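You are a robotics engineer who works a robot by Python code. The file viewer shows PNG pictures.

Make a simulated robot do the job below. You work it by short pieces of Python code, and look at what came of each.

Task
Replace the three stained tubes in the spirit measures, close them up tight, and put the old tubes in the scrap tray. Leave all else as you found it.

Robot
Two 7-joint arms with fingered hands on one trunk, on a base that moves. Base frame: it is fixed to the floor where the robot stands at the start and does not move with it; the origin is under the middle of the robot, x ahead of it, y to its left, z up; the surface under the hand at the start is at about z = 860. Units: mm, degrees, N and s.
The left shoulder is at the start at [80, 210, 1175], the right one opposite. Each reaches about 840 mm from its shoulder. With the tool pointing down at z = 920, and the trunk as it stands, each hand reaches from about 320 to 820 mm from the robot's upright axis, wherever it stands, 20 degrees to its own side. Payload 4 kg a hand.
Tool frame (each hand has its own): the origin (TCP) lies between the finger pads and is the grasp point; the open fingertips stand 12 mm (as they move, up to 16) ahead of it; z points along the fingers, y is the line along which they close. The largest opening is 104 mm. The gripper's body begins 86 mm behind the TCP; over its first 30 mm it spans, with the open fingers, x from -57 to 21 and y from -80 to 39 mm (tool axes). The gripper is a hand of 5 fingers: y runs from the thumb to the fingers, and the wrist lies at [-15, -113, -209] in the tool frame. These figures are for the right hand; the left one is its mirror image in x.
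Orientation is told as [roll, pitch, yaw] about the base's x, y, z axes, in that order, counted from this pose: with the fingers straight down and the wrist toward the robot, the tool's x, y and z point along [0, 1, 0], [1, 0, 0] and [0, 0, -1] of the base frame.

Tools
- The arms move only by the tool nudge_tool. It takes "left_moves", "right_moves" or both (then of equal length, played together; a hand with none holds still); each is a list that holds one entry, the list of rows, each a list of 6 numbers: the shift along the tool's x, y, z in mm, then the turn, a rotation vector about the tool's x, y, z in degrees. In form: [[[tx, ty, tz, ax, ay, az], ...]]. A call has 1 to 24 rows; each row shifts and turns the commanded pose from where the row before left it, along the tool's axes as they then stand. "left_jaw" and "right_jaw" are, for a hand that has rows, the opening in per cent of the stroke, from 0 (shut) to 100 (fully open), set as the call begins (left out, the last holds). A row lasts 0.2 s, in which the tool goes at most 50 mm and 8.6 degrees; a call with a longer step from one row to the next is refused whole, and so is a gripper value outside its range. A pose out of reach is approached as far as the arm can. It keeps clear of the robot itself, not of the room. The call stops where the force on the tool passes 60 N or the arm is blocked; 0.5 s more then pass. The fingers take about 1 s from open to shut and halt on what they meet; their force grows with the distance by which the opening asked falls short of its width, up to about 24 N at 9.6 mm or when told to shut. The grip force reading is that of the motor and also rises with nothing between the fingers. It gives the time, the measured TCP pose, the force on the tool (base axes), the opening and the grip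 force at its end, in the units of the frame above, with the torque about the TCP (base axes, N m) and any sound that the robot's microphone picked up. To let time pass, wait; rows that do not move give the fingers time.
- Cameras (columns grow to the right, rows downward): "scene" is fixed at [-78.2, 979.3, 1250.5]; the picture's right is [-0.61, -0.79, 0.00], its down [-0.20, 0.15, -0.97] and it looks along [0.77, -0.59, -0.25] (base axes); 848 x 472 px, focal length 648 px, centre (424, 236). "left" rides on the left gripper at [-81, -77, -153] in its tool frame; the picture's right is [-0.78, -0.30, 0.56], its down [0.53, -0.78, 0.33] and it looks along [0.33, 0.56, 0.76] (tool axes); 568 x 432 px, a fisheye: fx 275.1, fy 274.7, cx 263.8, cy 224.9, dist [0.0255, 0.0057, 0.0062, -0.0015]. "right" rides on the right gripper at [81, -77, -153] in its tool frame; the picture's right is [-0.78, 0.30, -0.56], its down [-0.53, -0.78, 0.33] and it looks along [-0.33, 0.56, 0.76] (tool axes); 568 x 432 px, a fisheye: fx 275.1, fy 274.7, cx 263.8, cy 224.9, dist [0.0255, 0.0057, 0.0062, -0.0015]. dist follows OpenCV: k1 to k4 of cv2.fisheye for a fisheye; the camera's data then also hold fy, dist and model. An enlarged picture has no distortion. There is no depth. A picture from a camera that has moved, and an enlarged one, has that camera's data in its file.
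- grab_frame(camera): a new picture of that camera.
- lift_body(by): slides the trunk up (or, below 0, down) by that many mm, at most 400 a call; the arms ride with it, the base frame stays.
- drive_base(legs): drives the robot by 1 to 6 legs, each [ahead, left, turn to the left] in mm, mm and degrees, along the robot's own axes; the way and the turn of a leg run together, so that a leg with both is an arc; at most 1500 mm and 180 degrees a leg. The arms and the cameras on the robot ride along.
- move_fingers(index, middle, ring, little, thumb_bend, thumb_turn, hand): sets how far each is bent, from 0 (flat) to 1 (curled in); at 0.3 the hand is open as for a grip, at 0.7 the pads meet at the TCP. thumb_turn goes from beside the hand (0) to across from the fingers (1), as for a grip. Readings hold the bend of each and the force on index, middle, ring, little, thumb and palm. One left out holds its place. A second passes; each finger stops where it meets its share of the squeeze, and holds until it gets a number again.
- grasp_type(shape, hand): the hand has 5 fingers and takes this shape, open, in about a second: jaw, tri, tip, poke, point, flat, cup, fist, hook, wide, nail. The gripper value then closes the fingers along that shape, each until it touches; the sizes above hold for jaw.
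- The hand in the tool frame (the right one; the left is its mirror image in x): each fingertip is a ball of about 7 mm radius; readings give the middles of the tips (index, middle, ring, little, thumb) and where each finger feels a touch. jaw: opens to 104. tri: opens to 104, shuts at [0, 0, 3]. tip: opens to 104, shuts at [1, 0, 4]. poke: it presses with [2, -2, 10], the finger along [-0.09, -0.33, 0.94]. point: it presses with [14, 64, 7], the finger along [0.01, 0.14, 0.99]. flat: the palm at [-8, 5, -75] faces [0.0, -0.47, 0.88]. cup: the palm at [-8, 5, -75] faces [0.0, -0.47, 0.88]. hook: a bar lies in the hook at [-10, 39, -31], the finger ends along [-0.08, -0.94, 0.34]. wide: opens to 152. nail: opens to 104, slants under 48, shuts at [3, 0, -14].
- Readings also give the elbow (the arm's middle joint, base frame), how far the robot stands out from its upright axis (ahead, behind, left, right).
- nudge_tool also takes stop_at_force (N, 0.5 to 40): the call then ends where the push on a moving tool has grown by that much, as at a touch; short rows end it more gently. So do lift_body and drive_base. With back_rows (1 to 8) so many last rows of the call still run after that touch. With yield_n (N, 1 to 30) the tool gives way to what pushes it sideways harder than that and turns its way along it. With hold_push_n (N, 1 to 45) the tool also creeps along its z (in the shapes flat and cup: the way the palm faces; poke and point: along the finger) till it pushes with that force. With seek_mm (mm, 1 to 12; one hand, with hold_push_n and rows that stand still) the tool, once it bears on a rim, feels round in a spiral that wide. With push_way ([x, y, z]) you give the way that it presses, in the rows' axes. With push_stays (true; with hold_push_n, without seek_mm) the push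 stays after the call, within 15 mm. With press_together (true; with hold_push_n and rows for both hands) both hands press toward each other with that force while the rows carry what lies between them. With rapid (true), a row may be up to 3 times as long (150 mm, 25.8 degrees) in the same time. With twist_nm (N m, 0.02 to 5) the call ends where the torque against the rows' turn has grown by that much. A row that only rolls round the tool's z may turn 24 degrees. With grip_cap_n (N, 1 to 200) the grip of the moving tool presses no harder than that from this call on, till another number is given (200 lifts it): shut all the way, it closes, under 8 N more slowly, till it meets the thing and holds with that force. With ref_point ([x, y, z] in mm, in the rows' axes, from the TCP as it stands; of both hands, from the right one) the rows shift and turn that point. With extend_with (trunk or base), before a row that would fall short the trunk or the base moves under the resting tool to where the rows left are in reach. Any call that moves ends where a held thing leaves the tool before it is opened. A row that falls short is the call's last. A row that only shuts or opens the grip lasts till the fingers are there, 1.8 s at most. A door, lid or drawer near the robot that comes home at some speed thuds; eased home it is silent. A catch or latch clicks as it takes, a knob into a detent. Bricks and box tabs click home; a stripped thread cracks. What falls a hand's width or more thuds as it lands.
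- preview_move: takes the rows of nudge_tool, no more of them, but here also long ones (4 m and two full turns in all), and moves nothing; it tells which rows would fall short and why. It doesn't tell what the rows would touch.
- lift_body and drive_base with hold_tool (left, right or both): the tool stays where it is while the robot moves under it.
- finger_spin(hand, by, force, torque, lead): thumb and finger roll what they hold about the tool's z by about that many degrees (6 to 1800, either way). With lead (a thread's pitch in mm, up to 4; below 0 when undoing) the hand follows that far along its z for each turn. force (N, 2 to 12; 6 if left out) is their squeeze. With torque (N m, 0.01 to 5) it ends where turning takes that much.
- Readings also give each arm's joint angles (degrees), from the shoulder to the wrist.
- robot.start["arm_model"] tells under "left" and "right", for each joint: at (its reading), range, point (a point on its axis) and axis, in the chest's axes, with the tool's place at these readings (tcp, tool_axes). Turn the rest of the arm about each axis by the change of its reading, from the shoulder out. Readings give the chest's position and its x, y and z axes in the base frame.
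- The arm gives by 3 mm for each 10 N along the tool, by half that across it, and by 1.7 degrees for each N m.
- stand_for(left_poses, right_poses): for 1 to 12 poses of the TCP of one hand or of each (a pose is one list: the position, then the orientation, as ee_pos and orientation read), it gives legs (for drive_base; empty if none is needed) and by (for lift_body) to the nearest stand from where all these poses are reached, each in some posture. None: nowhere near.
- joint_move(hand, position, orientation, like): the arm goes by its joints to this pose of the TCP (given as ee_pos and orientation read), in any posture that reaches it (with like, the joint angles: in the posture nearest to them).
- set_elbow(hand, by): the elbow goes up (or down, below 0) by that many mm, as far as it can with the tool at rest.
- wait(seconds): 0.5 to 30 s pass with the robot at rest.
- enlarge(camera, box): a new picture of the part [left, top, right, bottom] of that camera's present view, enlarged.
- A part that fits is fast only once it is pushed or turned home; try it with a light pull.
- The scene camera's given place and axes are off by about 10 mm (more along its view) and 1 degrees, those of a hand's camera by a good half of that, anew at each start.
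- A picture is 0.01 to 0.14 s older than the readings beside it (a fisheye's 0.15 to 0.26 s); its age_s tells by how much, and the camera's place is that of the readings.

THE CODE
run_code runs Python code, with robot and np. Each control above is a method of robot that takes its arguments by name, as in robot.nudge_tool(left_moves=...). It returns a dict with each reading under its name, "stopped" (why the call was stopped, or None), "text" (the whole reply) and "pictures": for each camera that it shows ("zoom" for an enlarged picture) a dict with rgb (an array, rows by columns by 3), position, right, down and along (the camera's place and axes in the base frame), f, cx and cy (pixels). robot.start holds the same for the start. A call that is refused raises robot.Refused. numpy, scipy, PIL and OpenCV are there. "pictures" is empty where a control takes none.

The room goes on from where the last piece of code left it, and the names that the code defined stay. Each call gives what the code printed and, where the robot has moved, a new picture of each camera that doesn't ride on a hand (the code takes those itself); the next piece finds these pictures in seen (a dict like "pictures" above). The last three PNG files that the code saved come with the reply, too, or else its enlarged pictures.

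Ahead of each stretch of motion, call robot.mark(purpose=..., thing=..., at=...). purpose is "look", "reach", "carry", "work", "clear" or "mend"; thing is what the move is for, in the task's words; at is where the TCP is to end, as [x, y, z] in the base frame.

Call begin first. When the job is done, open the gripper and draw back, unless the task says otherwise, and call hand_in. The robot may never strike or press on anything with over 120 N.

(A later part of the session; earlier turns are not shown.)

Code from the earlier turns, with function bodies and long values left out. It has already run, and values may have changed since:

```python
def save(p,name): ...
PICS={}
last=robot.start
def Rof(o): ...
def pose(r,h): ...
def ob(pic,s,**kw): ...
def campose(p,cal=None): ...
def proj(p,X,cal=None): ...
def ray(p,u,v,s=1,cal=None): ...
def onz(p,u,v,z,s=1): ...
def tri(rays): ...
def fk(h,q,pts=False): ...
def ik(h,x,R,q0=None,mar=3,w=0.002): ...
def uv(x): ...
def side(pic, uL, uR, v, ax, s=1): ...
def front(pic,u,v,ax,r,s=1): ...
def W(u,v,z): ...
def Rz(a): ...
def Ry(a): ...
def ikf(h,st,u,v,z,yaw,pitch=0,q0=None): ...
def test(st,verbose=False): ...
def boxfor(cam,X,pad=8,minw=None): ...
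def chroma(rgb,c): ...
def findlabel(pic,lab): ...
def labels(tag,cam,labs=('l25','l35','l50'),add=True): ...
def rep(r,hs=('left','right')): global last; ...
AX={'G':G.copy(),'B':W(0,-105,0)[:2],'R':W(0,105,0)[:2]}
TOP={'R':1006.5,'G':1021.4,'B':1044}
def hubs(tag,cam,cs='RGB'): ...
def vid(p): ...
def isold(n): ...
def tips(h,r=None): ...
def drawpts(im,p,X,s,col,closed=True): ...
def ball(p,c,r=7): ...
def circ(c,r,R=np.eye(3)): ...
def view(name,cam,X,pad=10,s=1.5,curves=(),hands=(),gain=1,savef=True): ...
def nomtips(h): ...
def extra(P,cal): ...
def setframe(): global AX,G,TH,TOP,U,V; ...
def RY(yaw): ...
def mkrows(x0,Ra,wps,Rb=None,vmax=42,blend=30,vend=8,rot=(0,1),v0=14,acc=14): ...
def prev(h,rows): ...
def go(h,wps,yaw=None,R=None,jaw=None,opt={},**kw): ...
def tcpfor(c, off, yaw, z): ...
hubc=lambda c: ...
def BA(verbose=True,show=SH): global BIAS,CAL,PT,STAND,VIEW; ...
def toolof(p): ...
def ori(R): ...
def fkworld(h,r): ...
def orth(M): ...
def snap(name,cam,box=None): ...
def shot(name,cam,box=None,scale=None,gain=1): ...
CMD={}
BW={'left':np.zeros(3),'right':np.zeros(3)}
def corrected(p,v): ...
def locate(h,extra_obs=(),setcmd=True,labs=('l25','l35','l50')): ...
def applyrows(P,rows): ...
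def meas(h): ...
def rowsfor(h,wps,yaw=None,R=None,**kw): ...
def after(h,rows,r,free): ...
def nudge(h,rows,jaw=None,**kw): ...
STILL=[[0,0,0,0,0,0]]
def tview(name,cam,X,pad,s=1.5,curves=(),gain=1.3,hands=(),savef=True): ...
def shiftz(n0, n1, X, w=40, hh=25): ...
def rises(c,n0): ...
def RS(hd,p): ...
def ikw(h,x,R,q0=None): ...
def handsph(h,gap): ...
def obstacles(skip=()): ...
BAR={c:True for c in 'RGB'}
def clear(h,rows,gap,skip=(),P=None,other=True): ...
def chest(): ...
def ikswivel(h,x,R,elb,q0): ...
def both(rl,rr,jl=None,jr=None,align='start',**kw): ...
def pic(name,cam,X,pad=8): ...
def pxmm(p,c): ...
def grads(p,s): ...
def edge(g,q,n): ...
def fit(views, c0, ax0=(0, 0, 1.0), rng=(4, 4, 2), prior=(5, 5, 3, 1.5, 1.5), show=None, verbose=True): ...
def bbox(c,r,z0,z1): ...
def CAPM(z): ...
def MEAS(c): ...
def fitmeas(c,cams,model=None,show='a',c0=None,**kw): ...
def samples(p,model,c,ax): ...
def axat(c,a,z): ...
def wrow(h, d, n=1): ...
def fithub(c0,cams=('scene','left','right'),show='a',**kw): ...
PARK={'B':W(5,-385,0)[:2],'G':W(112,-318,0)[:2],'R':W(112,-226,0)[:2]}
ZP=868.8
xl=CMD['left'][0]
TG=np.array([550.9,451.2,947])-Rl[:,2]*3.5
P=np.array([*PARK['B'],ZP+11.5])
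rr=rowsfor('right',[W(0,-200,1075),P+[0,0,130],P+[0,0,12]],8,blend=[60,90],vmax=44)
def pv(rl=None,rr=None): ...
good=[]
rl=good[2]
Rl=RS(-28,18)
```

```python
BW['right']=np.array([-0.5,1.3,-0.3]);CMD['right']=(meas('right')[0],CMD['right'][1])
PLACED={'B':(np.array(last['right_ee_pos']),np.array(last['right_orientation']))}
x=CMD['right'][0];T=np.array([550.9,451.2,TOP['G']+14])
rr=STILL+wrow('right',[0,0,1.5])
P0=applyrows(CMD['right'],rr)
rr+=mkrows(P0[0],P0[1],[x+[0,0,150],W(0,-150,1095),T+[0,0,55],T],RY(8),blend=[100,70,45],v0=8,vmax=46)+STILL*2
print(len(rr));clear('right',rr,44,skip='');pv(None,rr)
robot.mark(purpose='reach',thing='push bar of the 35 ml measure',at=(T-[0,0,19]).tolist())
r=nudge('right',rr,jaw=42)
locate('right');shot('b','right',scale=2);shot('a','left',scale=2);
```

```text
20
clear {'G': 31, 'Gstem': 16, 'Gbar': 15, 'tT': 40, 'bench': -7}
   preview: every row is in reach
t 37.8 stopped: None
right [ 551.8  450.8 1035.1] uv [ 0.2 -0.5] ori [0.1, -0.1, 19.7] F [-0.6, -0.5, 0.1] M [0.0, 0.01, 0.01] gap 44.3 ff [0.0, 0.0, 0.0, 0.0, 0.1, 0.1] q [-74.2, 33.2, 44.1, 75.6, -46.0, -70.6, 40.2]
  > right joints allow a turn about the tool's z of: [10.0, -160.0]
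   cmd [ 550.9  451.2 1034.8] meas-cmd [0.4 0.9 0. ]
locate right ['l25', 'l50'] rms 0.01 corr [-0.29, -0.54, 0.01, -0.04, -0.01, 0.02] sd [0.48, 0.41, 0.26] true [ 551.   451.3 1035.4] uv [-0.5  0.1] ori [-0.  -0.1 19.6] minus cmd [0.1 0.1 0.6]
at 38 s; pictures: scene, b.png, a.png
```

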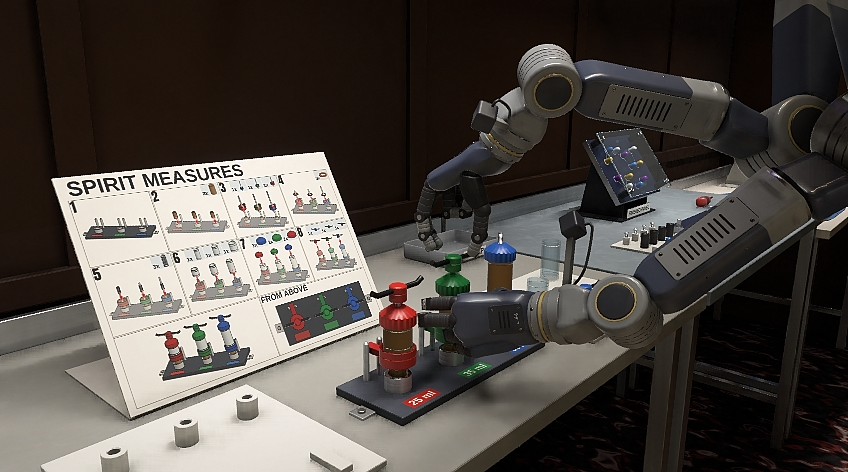

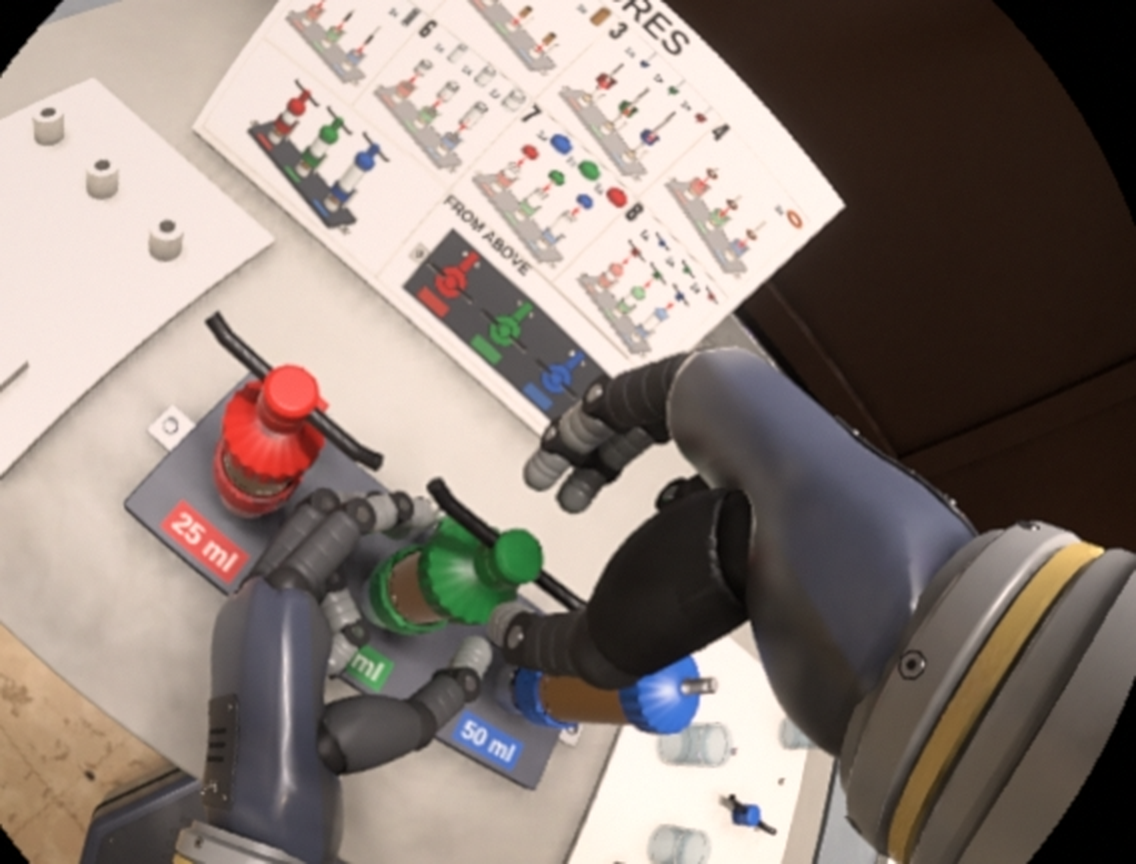

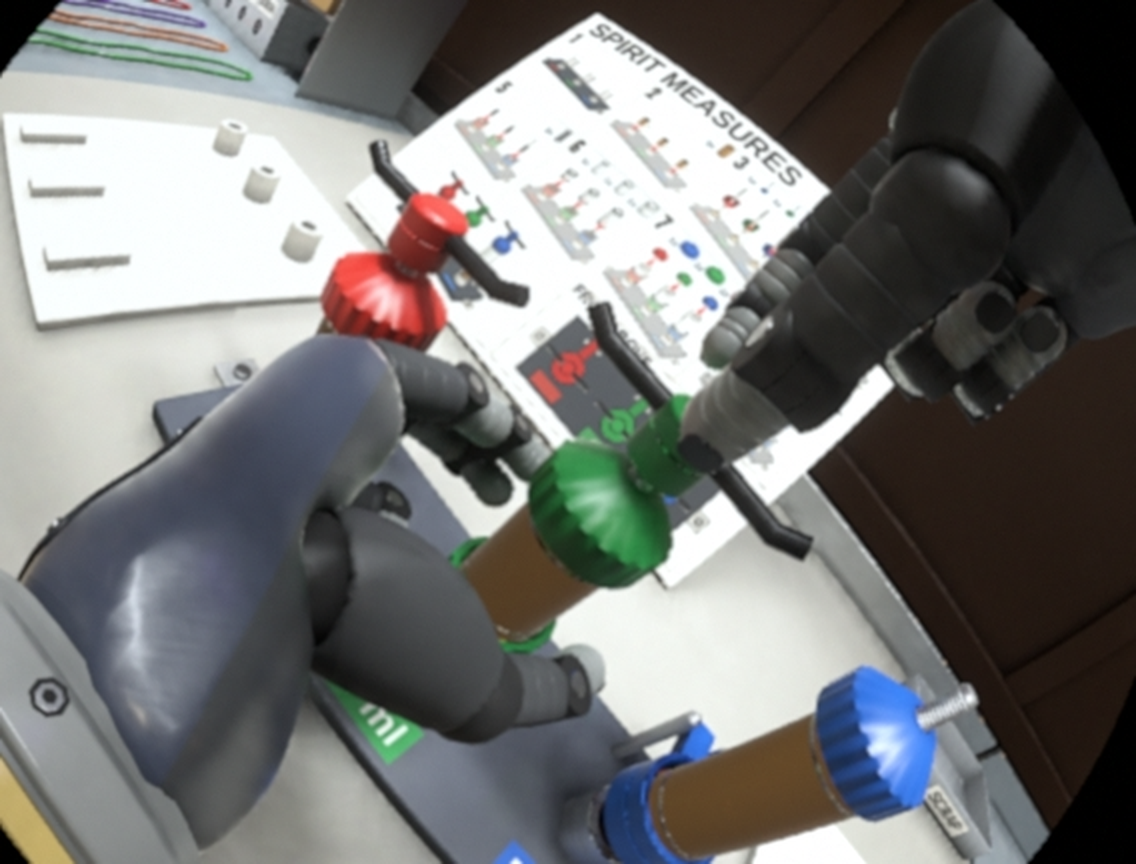

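```python
def pulloff(c,xy):
    T=np.array([*xy,TOP[c]-4.5])
    r=both(STILL,rowsfor('right',[T],8,v0=8,acc=6,vend=5),jl=0)
    robot.mark(purpose='work',thing=f'push bar of the {NAME[c]} measure',at=(T+[0,0,25]).tolist())
    r=nudge('right',STILL*2,jaw=0);print(r['right_fingertips'],r['left_finger forces'])
    r=both(wrow('left',[0,0,-1.5],2),wrow('right',[0,0,6],3)+wrow('right',[0,0,5],1)+wrow('right',[0,0,14],2)+STILL)
    rises(c,'ref'+c)
NAME={'R':'25 ml','G':'35 ml','B':'50 ml'}
pulloff('G',[551.2,451.2])
shot('a','scene',[417,215,487,300],1.5);
```

```text
t 39.6 stopped: None
left [548.  448.8 949.3] uv [-3.9 -1.7] ori [-71.9, 0.4, 73.6] F [-0.4, 0.5, 0.3] M [0.01, 0.01, -0.04] gap 27.6 ff [10.8, 11.0, 0.1, 0.0, 21.2, 0.0] q [78.1, -32.0, -41.5, 70.2, 103.2, -35.5, -65.0]
right [ 550.9  450.9 1015.2] uv [-0.7 -0.2] ori [0.1, -0.2, 19.7] F [-0.1, -0.7, -0.2] M [-0.01, -0.01, 0.03] gap 44.3 ff [0.0, 0.1, 0.1, 0.0, 0.1, 0.0] q [-74.0, 31.9, 44.1, 73.3, -45.9, -68.1, 42.3]
  > left joints allow a turn about the tool's z of: [50.0, -10.0]
  > right joints allow a turn about the tool's z of: [80.0, -150.0]
   cmd [547.7 452.2 948.1] meas-cmd [-0.8  0.1  1.4]
   cmd [ 551.2  451.2 1016.3] meas-cmd [-0.9 -0.3 -0.9]
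t 41.6 stopped: None
right [ 551.1  450.8 1016.7] uv [-0.5 -0.4] ori [0.1, -0.2, 19.7] F [0.8, -0.8, 1.1] M [0.03, 0.0, -0.01] gap 14.7 ff [0.8, 0.3, 0.0, 0.1, 0.4, 0.0] q [-74.0, 32.0, 44.0, 73.1, -46.0, -68.0, 42.5]
  > right joints allow a turn about the tool's z of: [80.0, -150.0]
   cmd [ 551.2  451.2 1016.3] meas-cmd [-0.7 -0.4  0.6]
[[8.9, 7.7, 4.7], [-8.7, 12.9, 3.8], [-24.5, -7.3, -55.4], [-35.2, -8.4, -61.5], [-0.2, -20.6, 3.1]] [10.6, 11.1, 0.0, 0.0, 21.5, 0.1]
t 43.4 stopped: None
left [548.8 449.6 950.6] uv [-3.  -1.1] ori [-72.0, 0.4, 73.5] F [-0.1, 0.8, 2.6] M [0.09, -0.01, -0.05] gap 27.0 ff [12.0, 10.1, 0.1, 0.1, 20.6, 0.0] q [78.6, -31.8, -41.8, 69.8, 103.5, -35.7, -65.4]
right [ 551.7  449.8 1040.7] uv [-0.1 -1.5] ori [0.0, -0.1, 19.5] F [-0.1, -0.6, 0.3] M [0.01, 0.01, 0.01] gap 10.2 ff [6.7, 9.0, 0.0, 0.0, 15.5, 0.0] q [-73.9, 33.4, 43.4, 76.4, -45.8, -71.8, 39.8]
  > left joints allow a turn about the tool's z of: [50.0, -10.0]
  > right joints allow a turn about the tool's z of: [10.0, -160.0]
  > heard: pop
   cmd [547.7 452.2 946.6] meas-cmd [-0.   0.9  4.2]
   cmd [ 551.2  451.2 1041.3] meas-cmd [-0.1 -1.4 -0.4]
  shift (side, up, score): hub (np.float64(2.05), np.float64(-13.54), 0.55) cap (np.float64(3.13), np.float64(0.09), 0.82) body (np.float64(-17.66), np.float64(17.66), 0.21)
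at 43 s; pictures: scene, a.png
```

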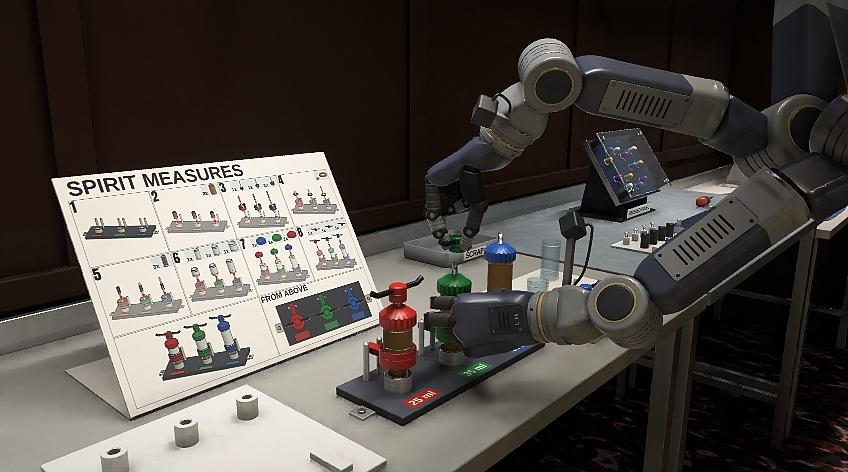

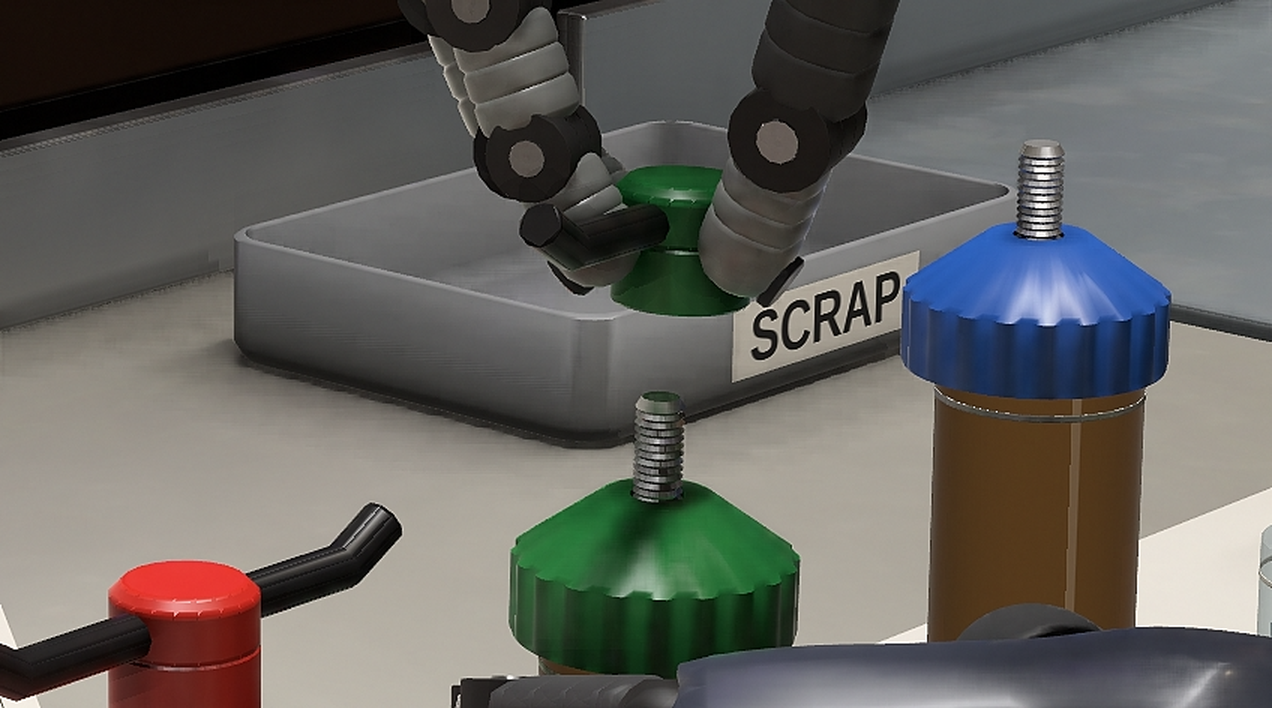

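```python
BAR['G']=False
xl=CMD['left'][0];TRd=np.array([529.9,553.5,943])-Rl[:,2]*2.5+Rl[:,1]*1.5
rl=STILL+rowsfor('left',[xl-Rl[:,2]*72+[0,0,-22],TRd-Rl[:,2]*72+[0,0,-20],TRd],R=Rl,blend=24,vmax=24,v0=10,acc=8,vend=6)
P=np.array([*PARK['G'],ZP+13])
rr=rowsfor('right',[W(10,-20,1085),W(60,-200,1085),P+[0,0,110],P+[0,0,12]],8,blend=[30,70,70],vmax=44)
print(len(rl),len(rr));clear('left',rl,56);clear('right',rr,22,skip='G')
if pv(rl,rr):
    robot.mark(purpose='carry',thing='push bar of the 35 ml measure',at=P.tolist())
    r=both(rl,rr,jl=54)
    r=nudge('right',wrow('right',[0,0,-18],6),stop_at_force=2.5)
    shot('a','left',scale=2);shot('b','right',scale=2)
```

```text
13 14
clear {'R': 1, 'Rstem': 24, 'Rbar': 22, 'G': 3, 'Gstem': 38, 'B': 44, 'Rpin': 26, 'Gpin': 28, 'bench': 33}
clear {'Bstem': 37, 'bench': 6}
   preview: every row is in reach
t 46.7 stopped: None
left [528.7 551.8 943.9] uv [ -2.1 103.1] ori [-72.0, 0.4, 73.5] F [-0.4, -0.2, -0.4] M [0.0, 0.02, 0.02] gap 56.0 ff [0.1, 0.0, 0.0, 0.0, 0.0, 0.0] q [69.6, -13.3, -41.3, 66.3, 109.3, -31.6, -52.2]
right [723.6 161.7 894.3] uv [ 110.4 -318.3] ori [0.0, 0.0, 19.5] F [-0.5, 0.7, -0.4] M [0.02, 0.03, -0.01] gap 8.9 ff [7.9, 15.3, 0.0, 0.0, 20.5, 0.0] q [-45.6, 11.2, 64.4, 74.9, -1.9, -43.5, -13.6]
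  > left joints allow a turn about the tool's z of: [70.0, -10.0]
  > right joints allow a turn about the tool's z of: [130.0, -120.0]
   cmd [528.  555.6 943.8] meas-cmd [-0.4 -0.3  0.3]
   cmd [725.2 162.3 893.8] meas-cmd [-2.1 -0.6  0.7]
t 48.4 stopped: stopped in row 6 (right hand): the force on the tool changed by as much as was asked; the commanded pose now lies on the row's line, as far along as the tool got
right [724.  162.8 883. ] uv [ 111.  -317.3] ori [0.0, 0.0, 19.5] F [-0.3, -0.4, 0.3] M [0.0, 0.03, -0.01] gap 8.5 ff [6.8, 16.1, 0.0, 0.0, 22.5, 0.0] q [-44.4, 11.5, 64.1, 72.2, -1.7, -41.1, -14.5]
  > right joints allow a turn about the tool's z of: [120.0, -110.0]
  > stopped in row 6 (right hand): the force on the tool changed by as much as was asked; the commanded pose now lies on the row's line, as far along as the tool got
   cmd [723.4 162.8 883.1] meas-cmd [0. 0. 0.]
at 48 s; pictures: scene, a.png, b.png
```

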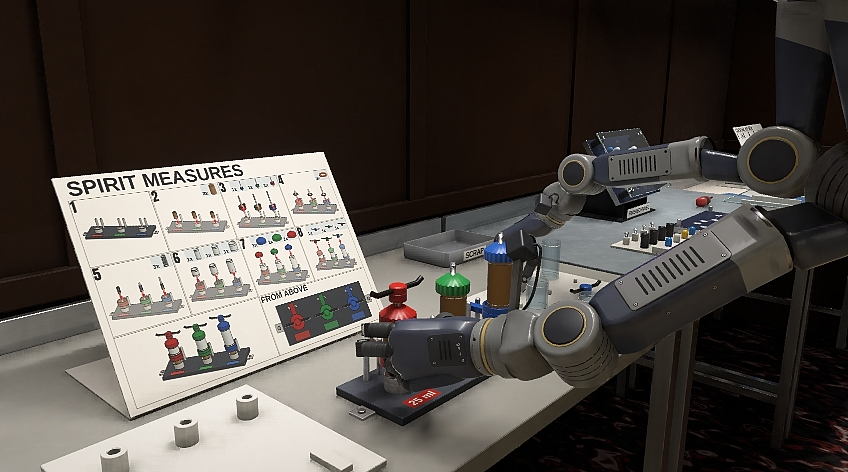

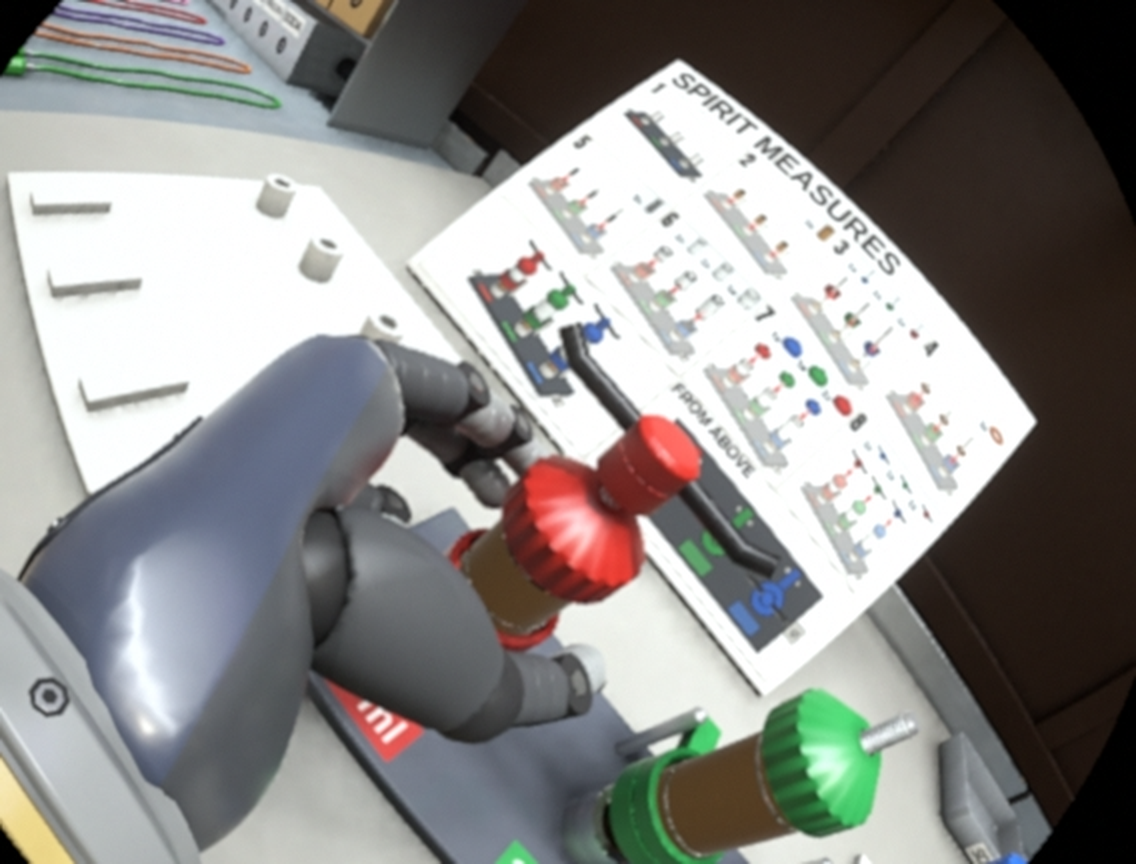

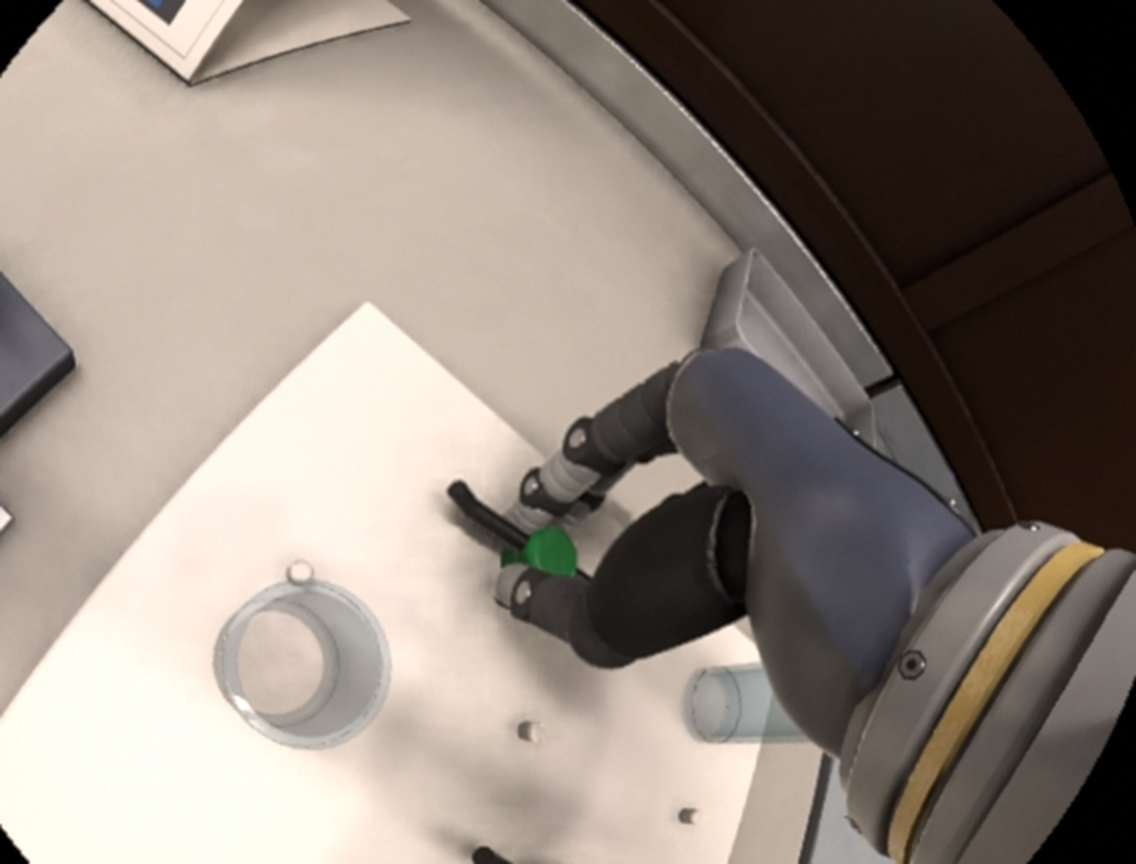

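```python
PLACED['G']=(np.array(last['right_ee_pos']),np.array(last['right_orientation']))
x=CMD['right'][0];T=np.array([530.1,553.6,TOP['R']+14])
rr=STILL+wrow('right',[0,0,1.5]);P0=applyrows(CMD['right'],rr)
rr+=mkrows(P0[0],P0[1],[x+[0,0,150],W(50,-150,1085),T+[0,0,60],T],RY(8),blend=[100,70,50],v0=8,vmax=48)+STILL*2
print(len(rr));clear('right',rr,44,skip='')
if pv(None,rr):
    robot.mark(purpose='reach',thing='push bar of the 25 ml measure',at=(T-[0,0,19]).tolist())
    r=nudge('right',rr,jaw=42)
    locate('right');shot('b','right',scale=2)
    cR,aR=fitmeas('R',('scene','right'),show='c')
    c,a=fitmeas('R',('left',),rng=(6,6,2),prior=(5,5,1.5,.3,.3));x,R=PICS['mleft']['tool'];print('tube in left tool',R.T@(axat(c,a,x[2])-x))
```

```text
21
clear {'R': 31, 'Rstem': 16, 'Rbar': 15, 'Bstem': 35, 'tM': 40, 'bench': -3, 'hand': 42}
   preview: every row is in reach
t 54.6 stopped: None
right [ 529.4  551.2 1019.6] uv [ -1.6 102.3] ori [0.0, 0.0, 19.5] F [0.2, -0.7, -0.1] M [-0.01, -0.03, 0.0] gap 44.3 ff [0.0, 0.0, 0.1, 0.0, 0.1, 0.0] q [-66.2, 48.9, 36.8, 44.6, -57.0, -64.2, 56.1]
  > right joints allow a turn about the tool's z of: [30.0, -110.0]
   cmd [ 530.1  553.6 1020. ] meas-cmd [-1.3 -2.4 -0.2]
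locate right ['l35', 'l50'] rms 0.01 corr [-0.16, 0.96, 2.22, -0.07, -0.04, 0.03] sd [0.49, 0.26, 0.99] true [ 529.3  552.4 1019.9] uv [ -1.4 103.6] ori [-0.1 -0.1 19.5] minus cmd [-0.8 -1.2 -0.1]
fit [529.6 553.7 919.4] uv [-0.84, 104.7] lean(u,v) deg [0.4, -0.29] inl [0.26, 0.95]
fit [529.8 551.1 922.5] uv [-1.24, 102.16] lean(u,v) deg [-0.0, -0.09] inl [0.59]
tube in left tool [ 0.1 -1.6 -0.2]
at 55 s; pictures: scene, b.png, c.png, a.png
```

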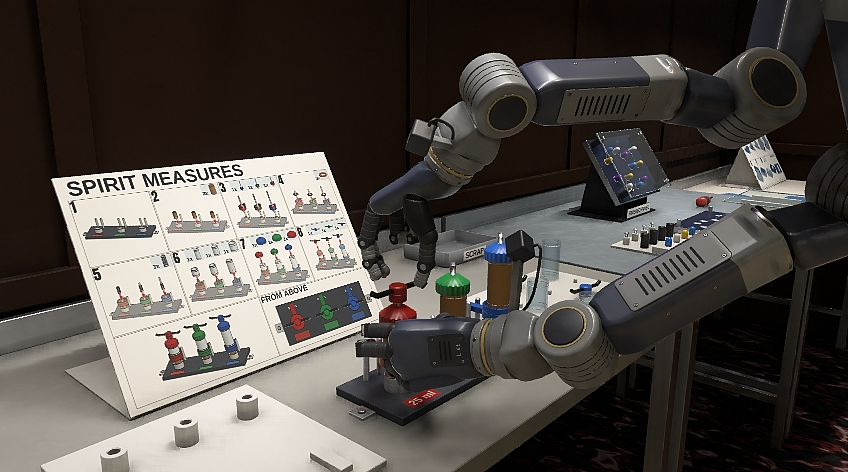

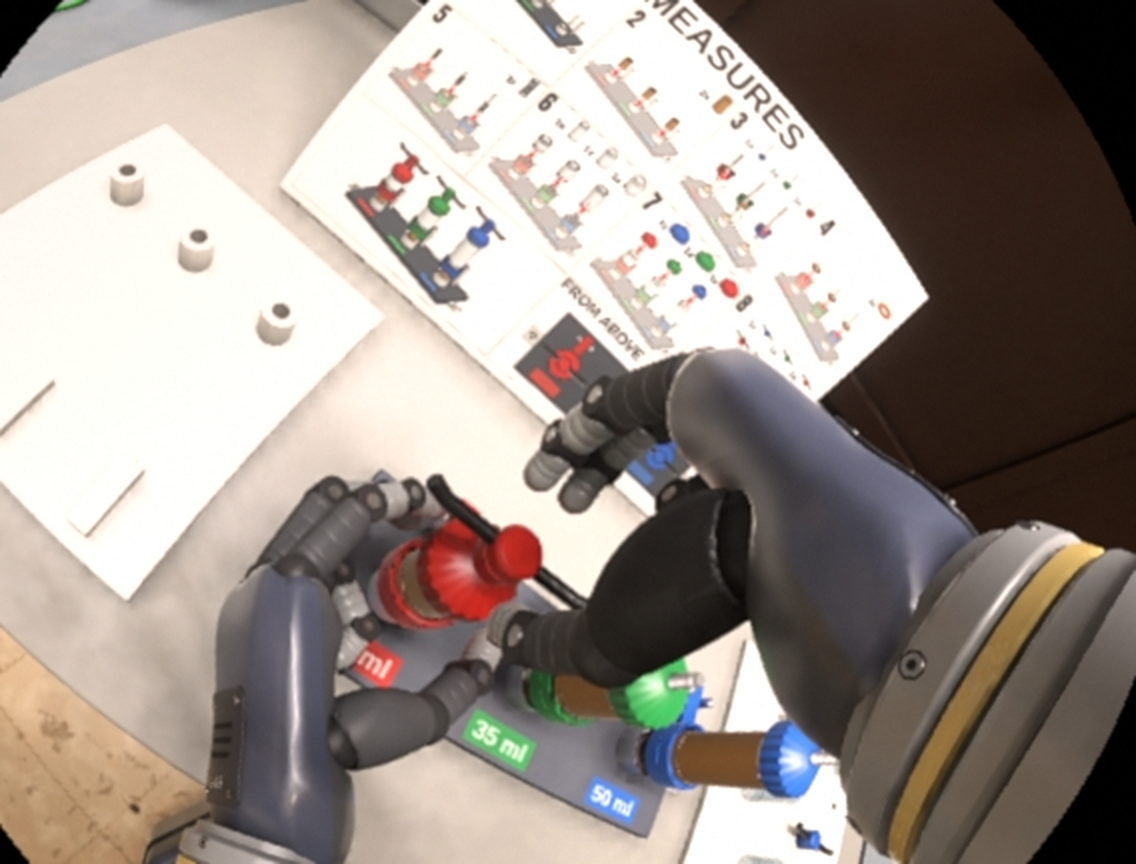

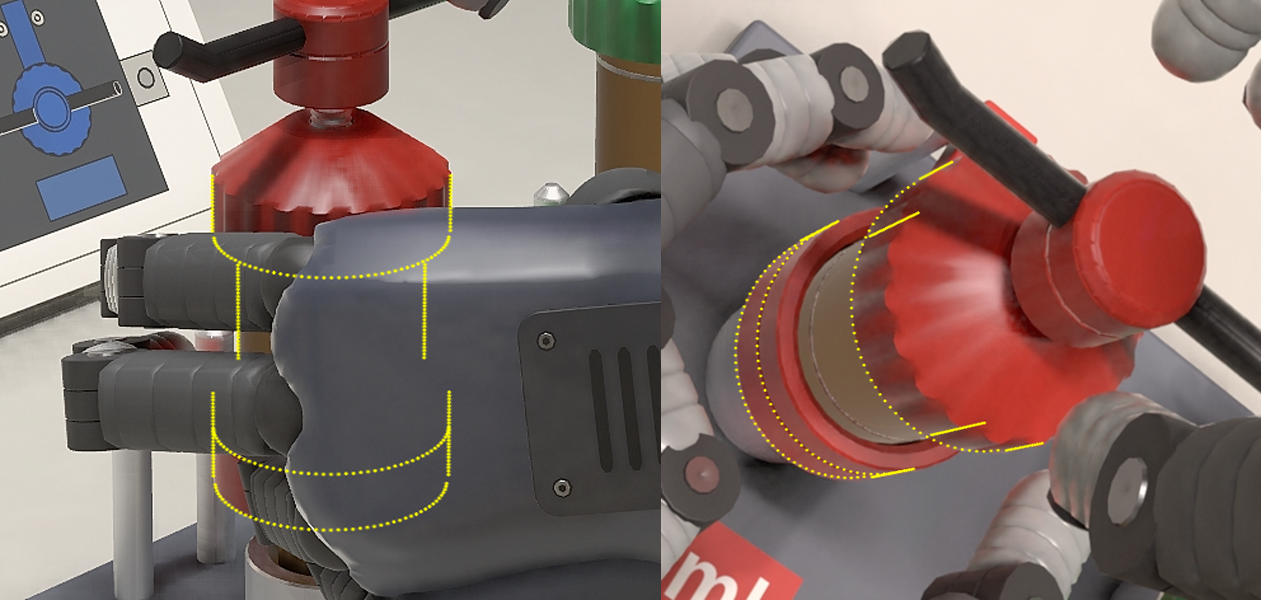

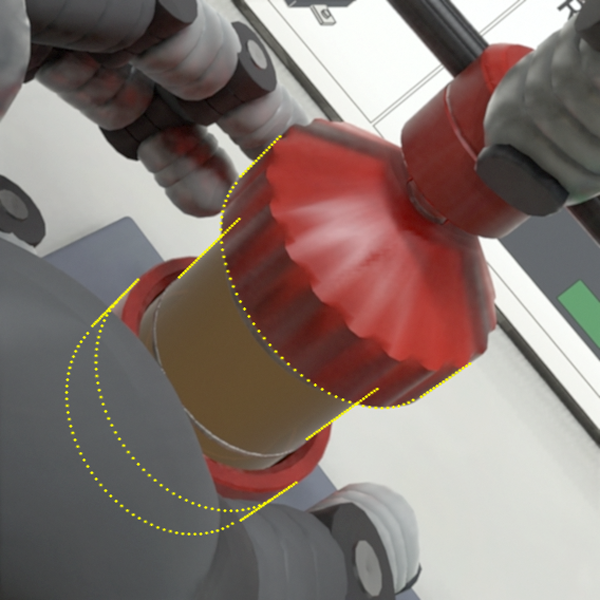

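```python
c='R';T=np.array([530.0,553.3,TOP[c]-4.5])-RY(8)[:,0]*1.0
r=both(wrow('left',[0,0,1.2]),rowsfor('right',[T],8,v0=8,acc=6,vend=5),jl=0)
robot.mark(purpose='work',thing=f'push bar of the {NAME[c]} measure',at=(T+[0,0,25]).tolist())
r=nudge('right',STILL*2,jaw=0);print(r['right_fingertips'],r['left_finger forces'],r['left_fingertips'])
r=both(wrow('left',[0,0,-1.5],2),wrow('right',[0,0,6],3)+wrow('right',[0,0,5],1)+wrow('right',[0,0,14],2)+STILL)
print(r['right_fingertips'])
shot('a','scene',[365,245,435,330],1.5);shot('b','right',[230,220,330,320],1.5);
```

```text
t 55.7 stopped: None
left [528.1 553.3 946.2] uv [ -2.4 104.7] ori [-72.1, 0.4, 73.5] F [0.1, 0.2, 0.3] M [-0.02, 0.0, 0.0] gap 31.1 ff [1.0, 1.4, 0.0, 0.0, 2.1, 0.1] q [69.3, -13.5, -40.9, 66.7, 108.8, -31.8, -51.8]
right [ 532.5  551.3 1001.3] uv [  1.5 101.8] ori [-0.1, -0.1, 19.5] F [0.1, 0.7, 0.0] M [-0.01, 0.01, -0.03] gap 44.3 ff [0.0, 0.0, 0.0, 0.0, 0.1, 0.1] q [-64.7, 48.6, 36.1, 40.9, -57.7, -61.6, 58.6]
  > left joints allow a turn about the tool's z of: [70.0, -10.0]
  > right joints allow a turn about the tool's z of: [30.0, -110.0]
   cmd [528.  555.6 945. ] meas-cmd [-1.   1.2  1.4]
   cmd [ 530.3  552.4 1001.5] meas-cmd [2.  0.  1.1]
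t 58.9 stopped: None
right [ 532.2  551.2 1001.1] uv [  1.2 101.8] ori [-0.3, 0.0, 19.4] F [-0.9, -1.0, 0.1] M [-0.04, 0.0, -0.12] gap 9.9 ff [9.8, 15.0, 0.0, 0.0, 22.4, 0.0] q [-64.7, 48.7, 36.1, 40.8, -57.7, -61.7, 58.8]
  > right joints allow a turn about the tool's z of: [30.0, -110.0]
   cmd [ 530.3  552.4 1001.5] meas-cmd [ 1.7 -0.1  0.9]
[[8.8, 6.0, 3.6], [-7.6, 11.3, 2.7], [-24.7, -6.4, -63.7], [-36.0, -5.4, -69.7], [1.1, -16.1, 2.9]] [8.9, 8.2, 0.0, 0.0, 15.7, 0.0] [[-9.8, 19.6, 4.5], [9.0, 20.7, 4.0], [24.8, -4.6, -65.4], [36.6, -5.3, -70.1], [0.1, -24.9, 2.8]]
t 61.3 stopped: None
left [528.7 552.1 944.3] uv [ -2.1 103.4] ori [-72.0, 0.4, 73.6] F [-1.1, -0.1, 0.3] M [-0.04, 0.06, 0.04] gap 28.3 ff [8.7, 9.2, 0.0, 0.1, 15.9, 0.1] q [69.4, -13.4, -41.1, 66.5, 109.0, -31.6, -52.0]
right [ 530.4  551.9 1026.4] uv [ -0.4 102.8] ori [0.2, 0.5, 20.0] F [0.1, 0.4, -0.1] M [-0.02, -0.01, 0.0] gap 10.8 ff [7.3, 11.0, 0.0, 0.1, 13.9, 0.0] q [-66.7, 49.5, 38.6, 45.8, -57.1, -64.4, 54.0]
  > left joints allow a turn about the tool's z of: [70.0, -10.0]
  > right joints allow a turn about the tool's z of: [30.0, -120.0]
  > heard: pop
   cmd [528.  555.6 943.5] meas-cmd [-0.4  0.   1. ]
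   cmd [ 530.3  552.4 1026.5] meas-cmd [-0.1  0.6  1.2]
[[9.2, 4.5, 2.5], [-10.1, 11.9, 4.0], [-25.2, -3.3, -64.6], [-37.2, -6.2, -69.7], [-1.0, -16.9, 1.6]]
at 61 s; pictures: scene, a.png, b.png
```

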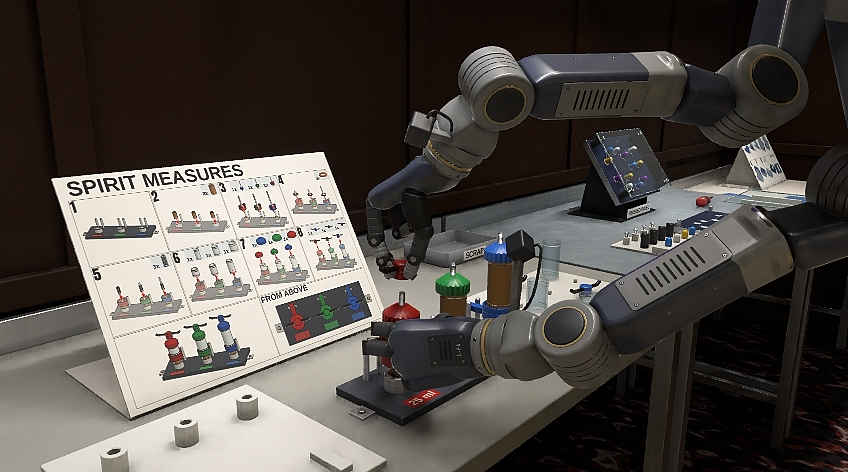

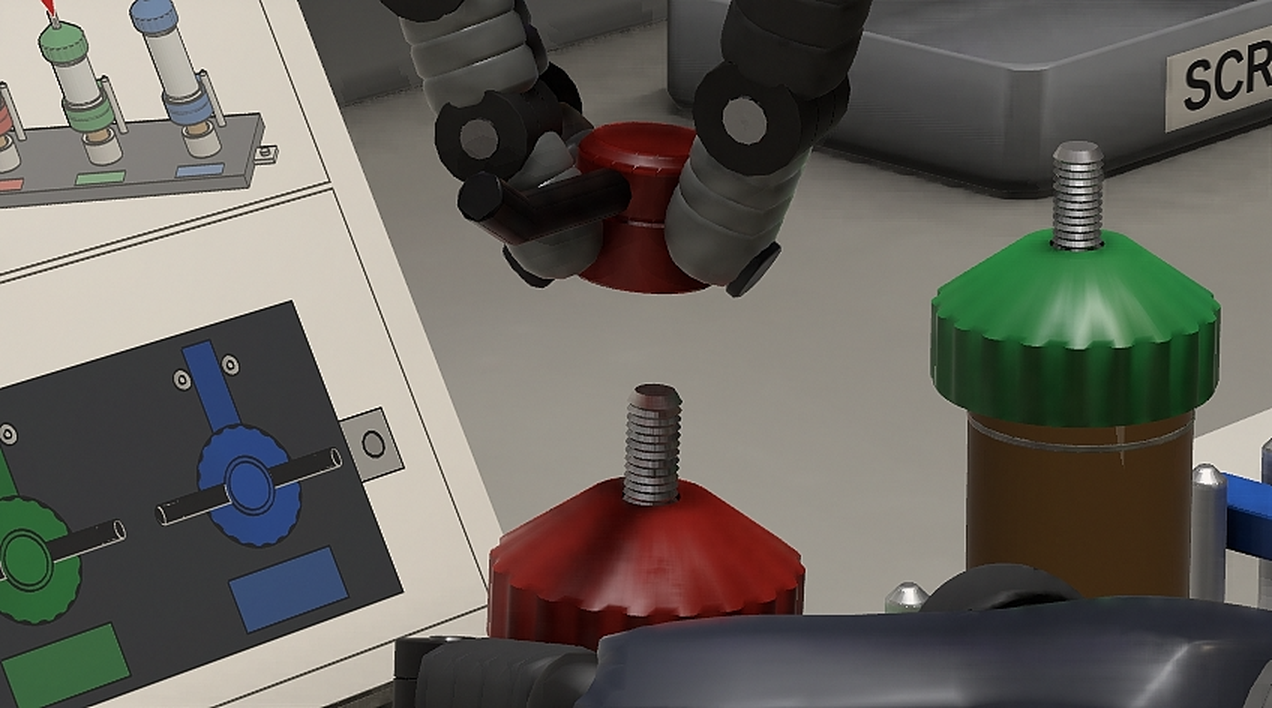

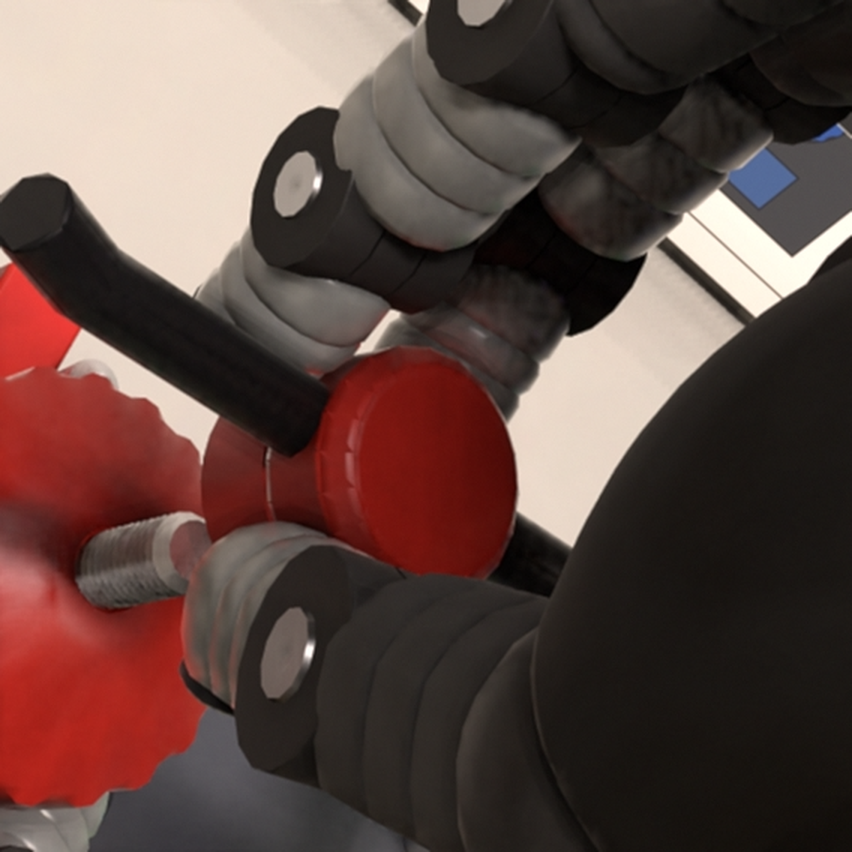

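```python
BAR['R']=False
xl=CMD['left'][0];HL=np.array([*AX['R'],1035])
P=np.array([*PARK['R'],ZP+13])
rr=rowsfor('right',[W(15,90,1075),W(70,-170,1085),P+[0,0,110],P+[0,0,12]],8,blend=[35,70,70],vmax=44)
clear('right',rr,22,skip='R',other=False)
for wp,ro in((W(-80,170,1030),.18),(W(-70,200,1040),.15)):
    rl=STILL+rowsfor('left',[xl-Rl[:,2]*68+[0,0,-10],wp,HL+[0,0,15],HL],-15,blend=[25,50,15],vmax=30,v0=10,acc=8,vend=6,rot=(ro,.97))
    print(len(rl),len(rr));clear('left',rl,56,other=False)
    if len(rl)<=24 and pv(rl,rr):break
```

```text
clear {'B': 21, 'Bstem': 24, 'tM': 29, 'bench': 6}
21 15
clear {'R': 1, 'Rstem': 31, 'G': 44, 'Rpin': 26, 'bench': 33}
   preview: every row is in reach
at 61 s; pictures: scene
```

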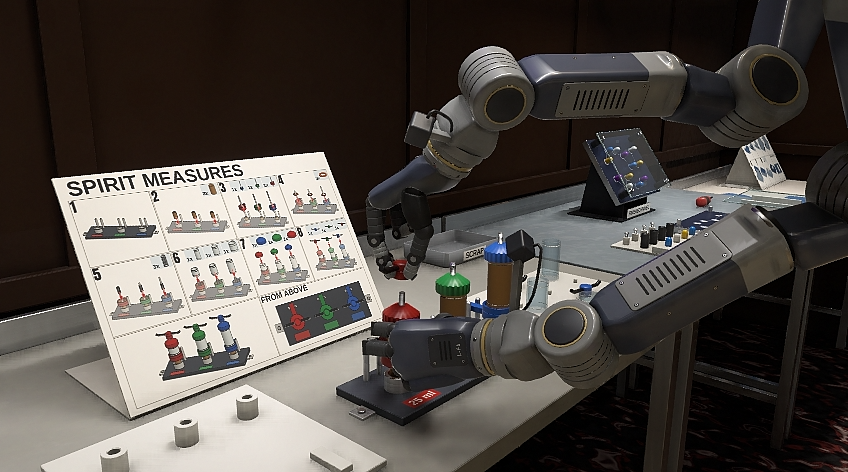

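```python
PARK['R']=W(126,-229,0)[:2];P=np.array([*PARK['R'],ZP+13])
rr=rowsfor('right',[W(15,90,1075),W(80,-170,1085),P+[0,0,110],P+[0,0,12]],22,blend=[35,70,70],vmax=44)
clear('right',rr,22,skip='R',other=False)
if pv(rl,rr):
    robot.mark(purpose='carry',thing='push bar of the 25 ml measure',at=P.tolist())
    r=both(rl,rr,jl=54)
    r=nudge('right',wrow('right',[0,0,-18],6),stop_at_force=2.5)
    shot('a','left',scale=2);shot('b','right',scale=2)
```

```text
clear {'B': 41, 'tM': 40, 'bench': 6}
   preview: every row is in reach
t 66.4 stopped: None
left [ 530.7  550.9 1036.6] uv [ -0.4 101.8] ori [-0.6, 0.1, -3.4] F [0.0, -0.7, -0.5] M [0.0, -0.02, 0.02] gap 57.3 ff [0.0, 0.1, 0.0, 0.1, 0.0, 0.1] q [35.7, 17.2, -34.5, 92.5, 28.6, -74.4, -29.3]
right [722.3 252.5 892.9] uv [ 127.3 -229. ] ori [0.1, 0.3, 33.4] F [-0.3, -0.2, 0.0] M [0.03, -0.03, -0.02] gap 11.3 ff [7.5, 14.2, 0.0, 0.0, 13.5, 0.1] q [-40.5, 19.9, 56.4, 65.6, -1.5, -43.0, -25.2]
  > left joints allow a turn about the tool's z of: [160.0, -120.0]
  > right joints allow a turn about the tool's z of: [110.0, -90.0]
   cmd [ 530.5  553.8 1035. ] meas-cmd [-0.8  0.6  1.8]
   cmd [721.  252.3 893.8] meas-cmd [1.2 1.3 0.4]
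t 68.2 stopped: stopped in row 6 (right hand): the force on the tool changed by as much as was asked; the commanded pose now lies on the row's line, as far along as the tool got
right [723.6 252.7 879.3] uv [ 128.7 -229.1] ori [0.1, 0.3, 33.4] F [-0.3, 0.1, 0.2] M [0.0, 0.01, -0.01] gap 10.3 ff [9.2, 18.2, 0.0, 0.0, 16.5, 0.0] q [-39.1, 20.4, 56.0, 62.7, -1.3, -40.7, -26.2]
  > right joints allow a turn about the tool's z of: [100.0, -80.0]
  > stopped in row 6 (right hand): the force on the tool changed by as much as was asked; the commanded pose now lies on the row's line, as far along as the tool got
   cmd [723.5 253.8 880.6] meas-cmd [0. 0. 0.]
at 68 s; pictures: scene, a.png, b.png
```

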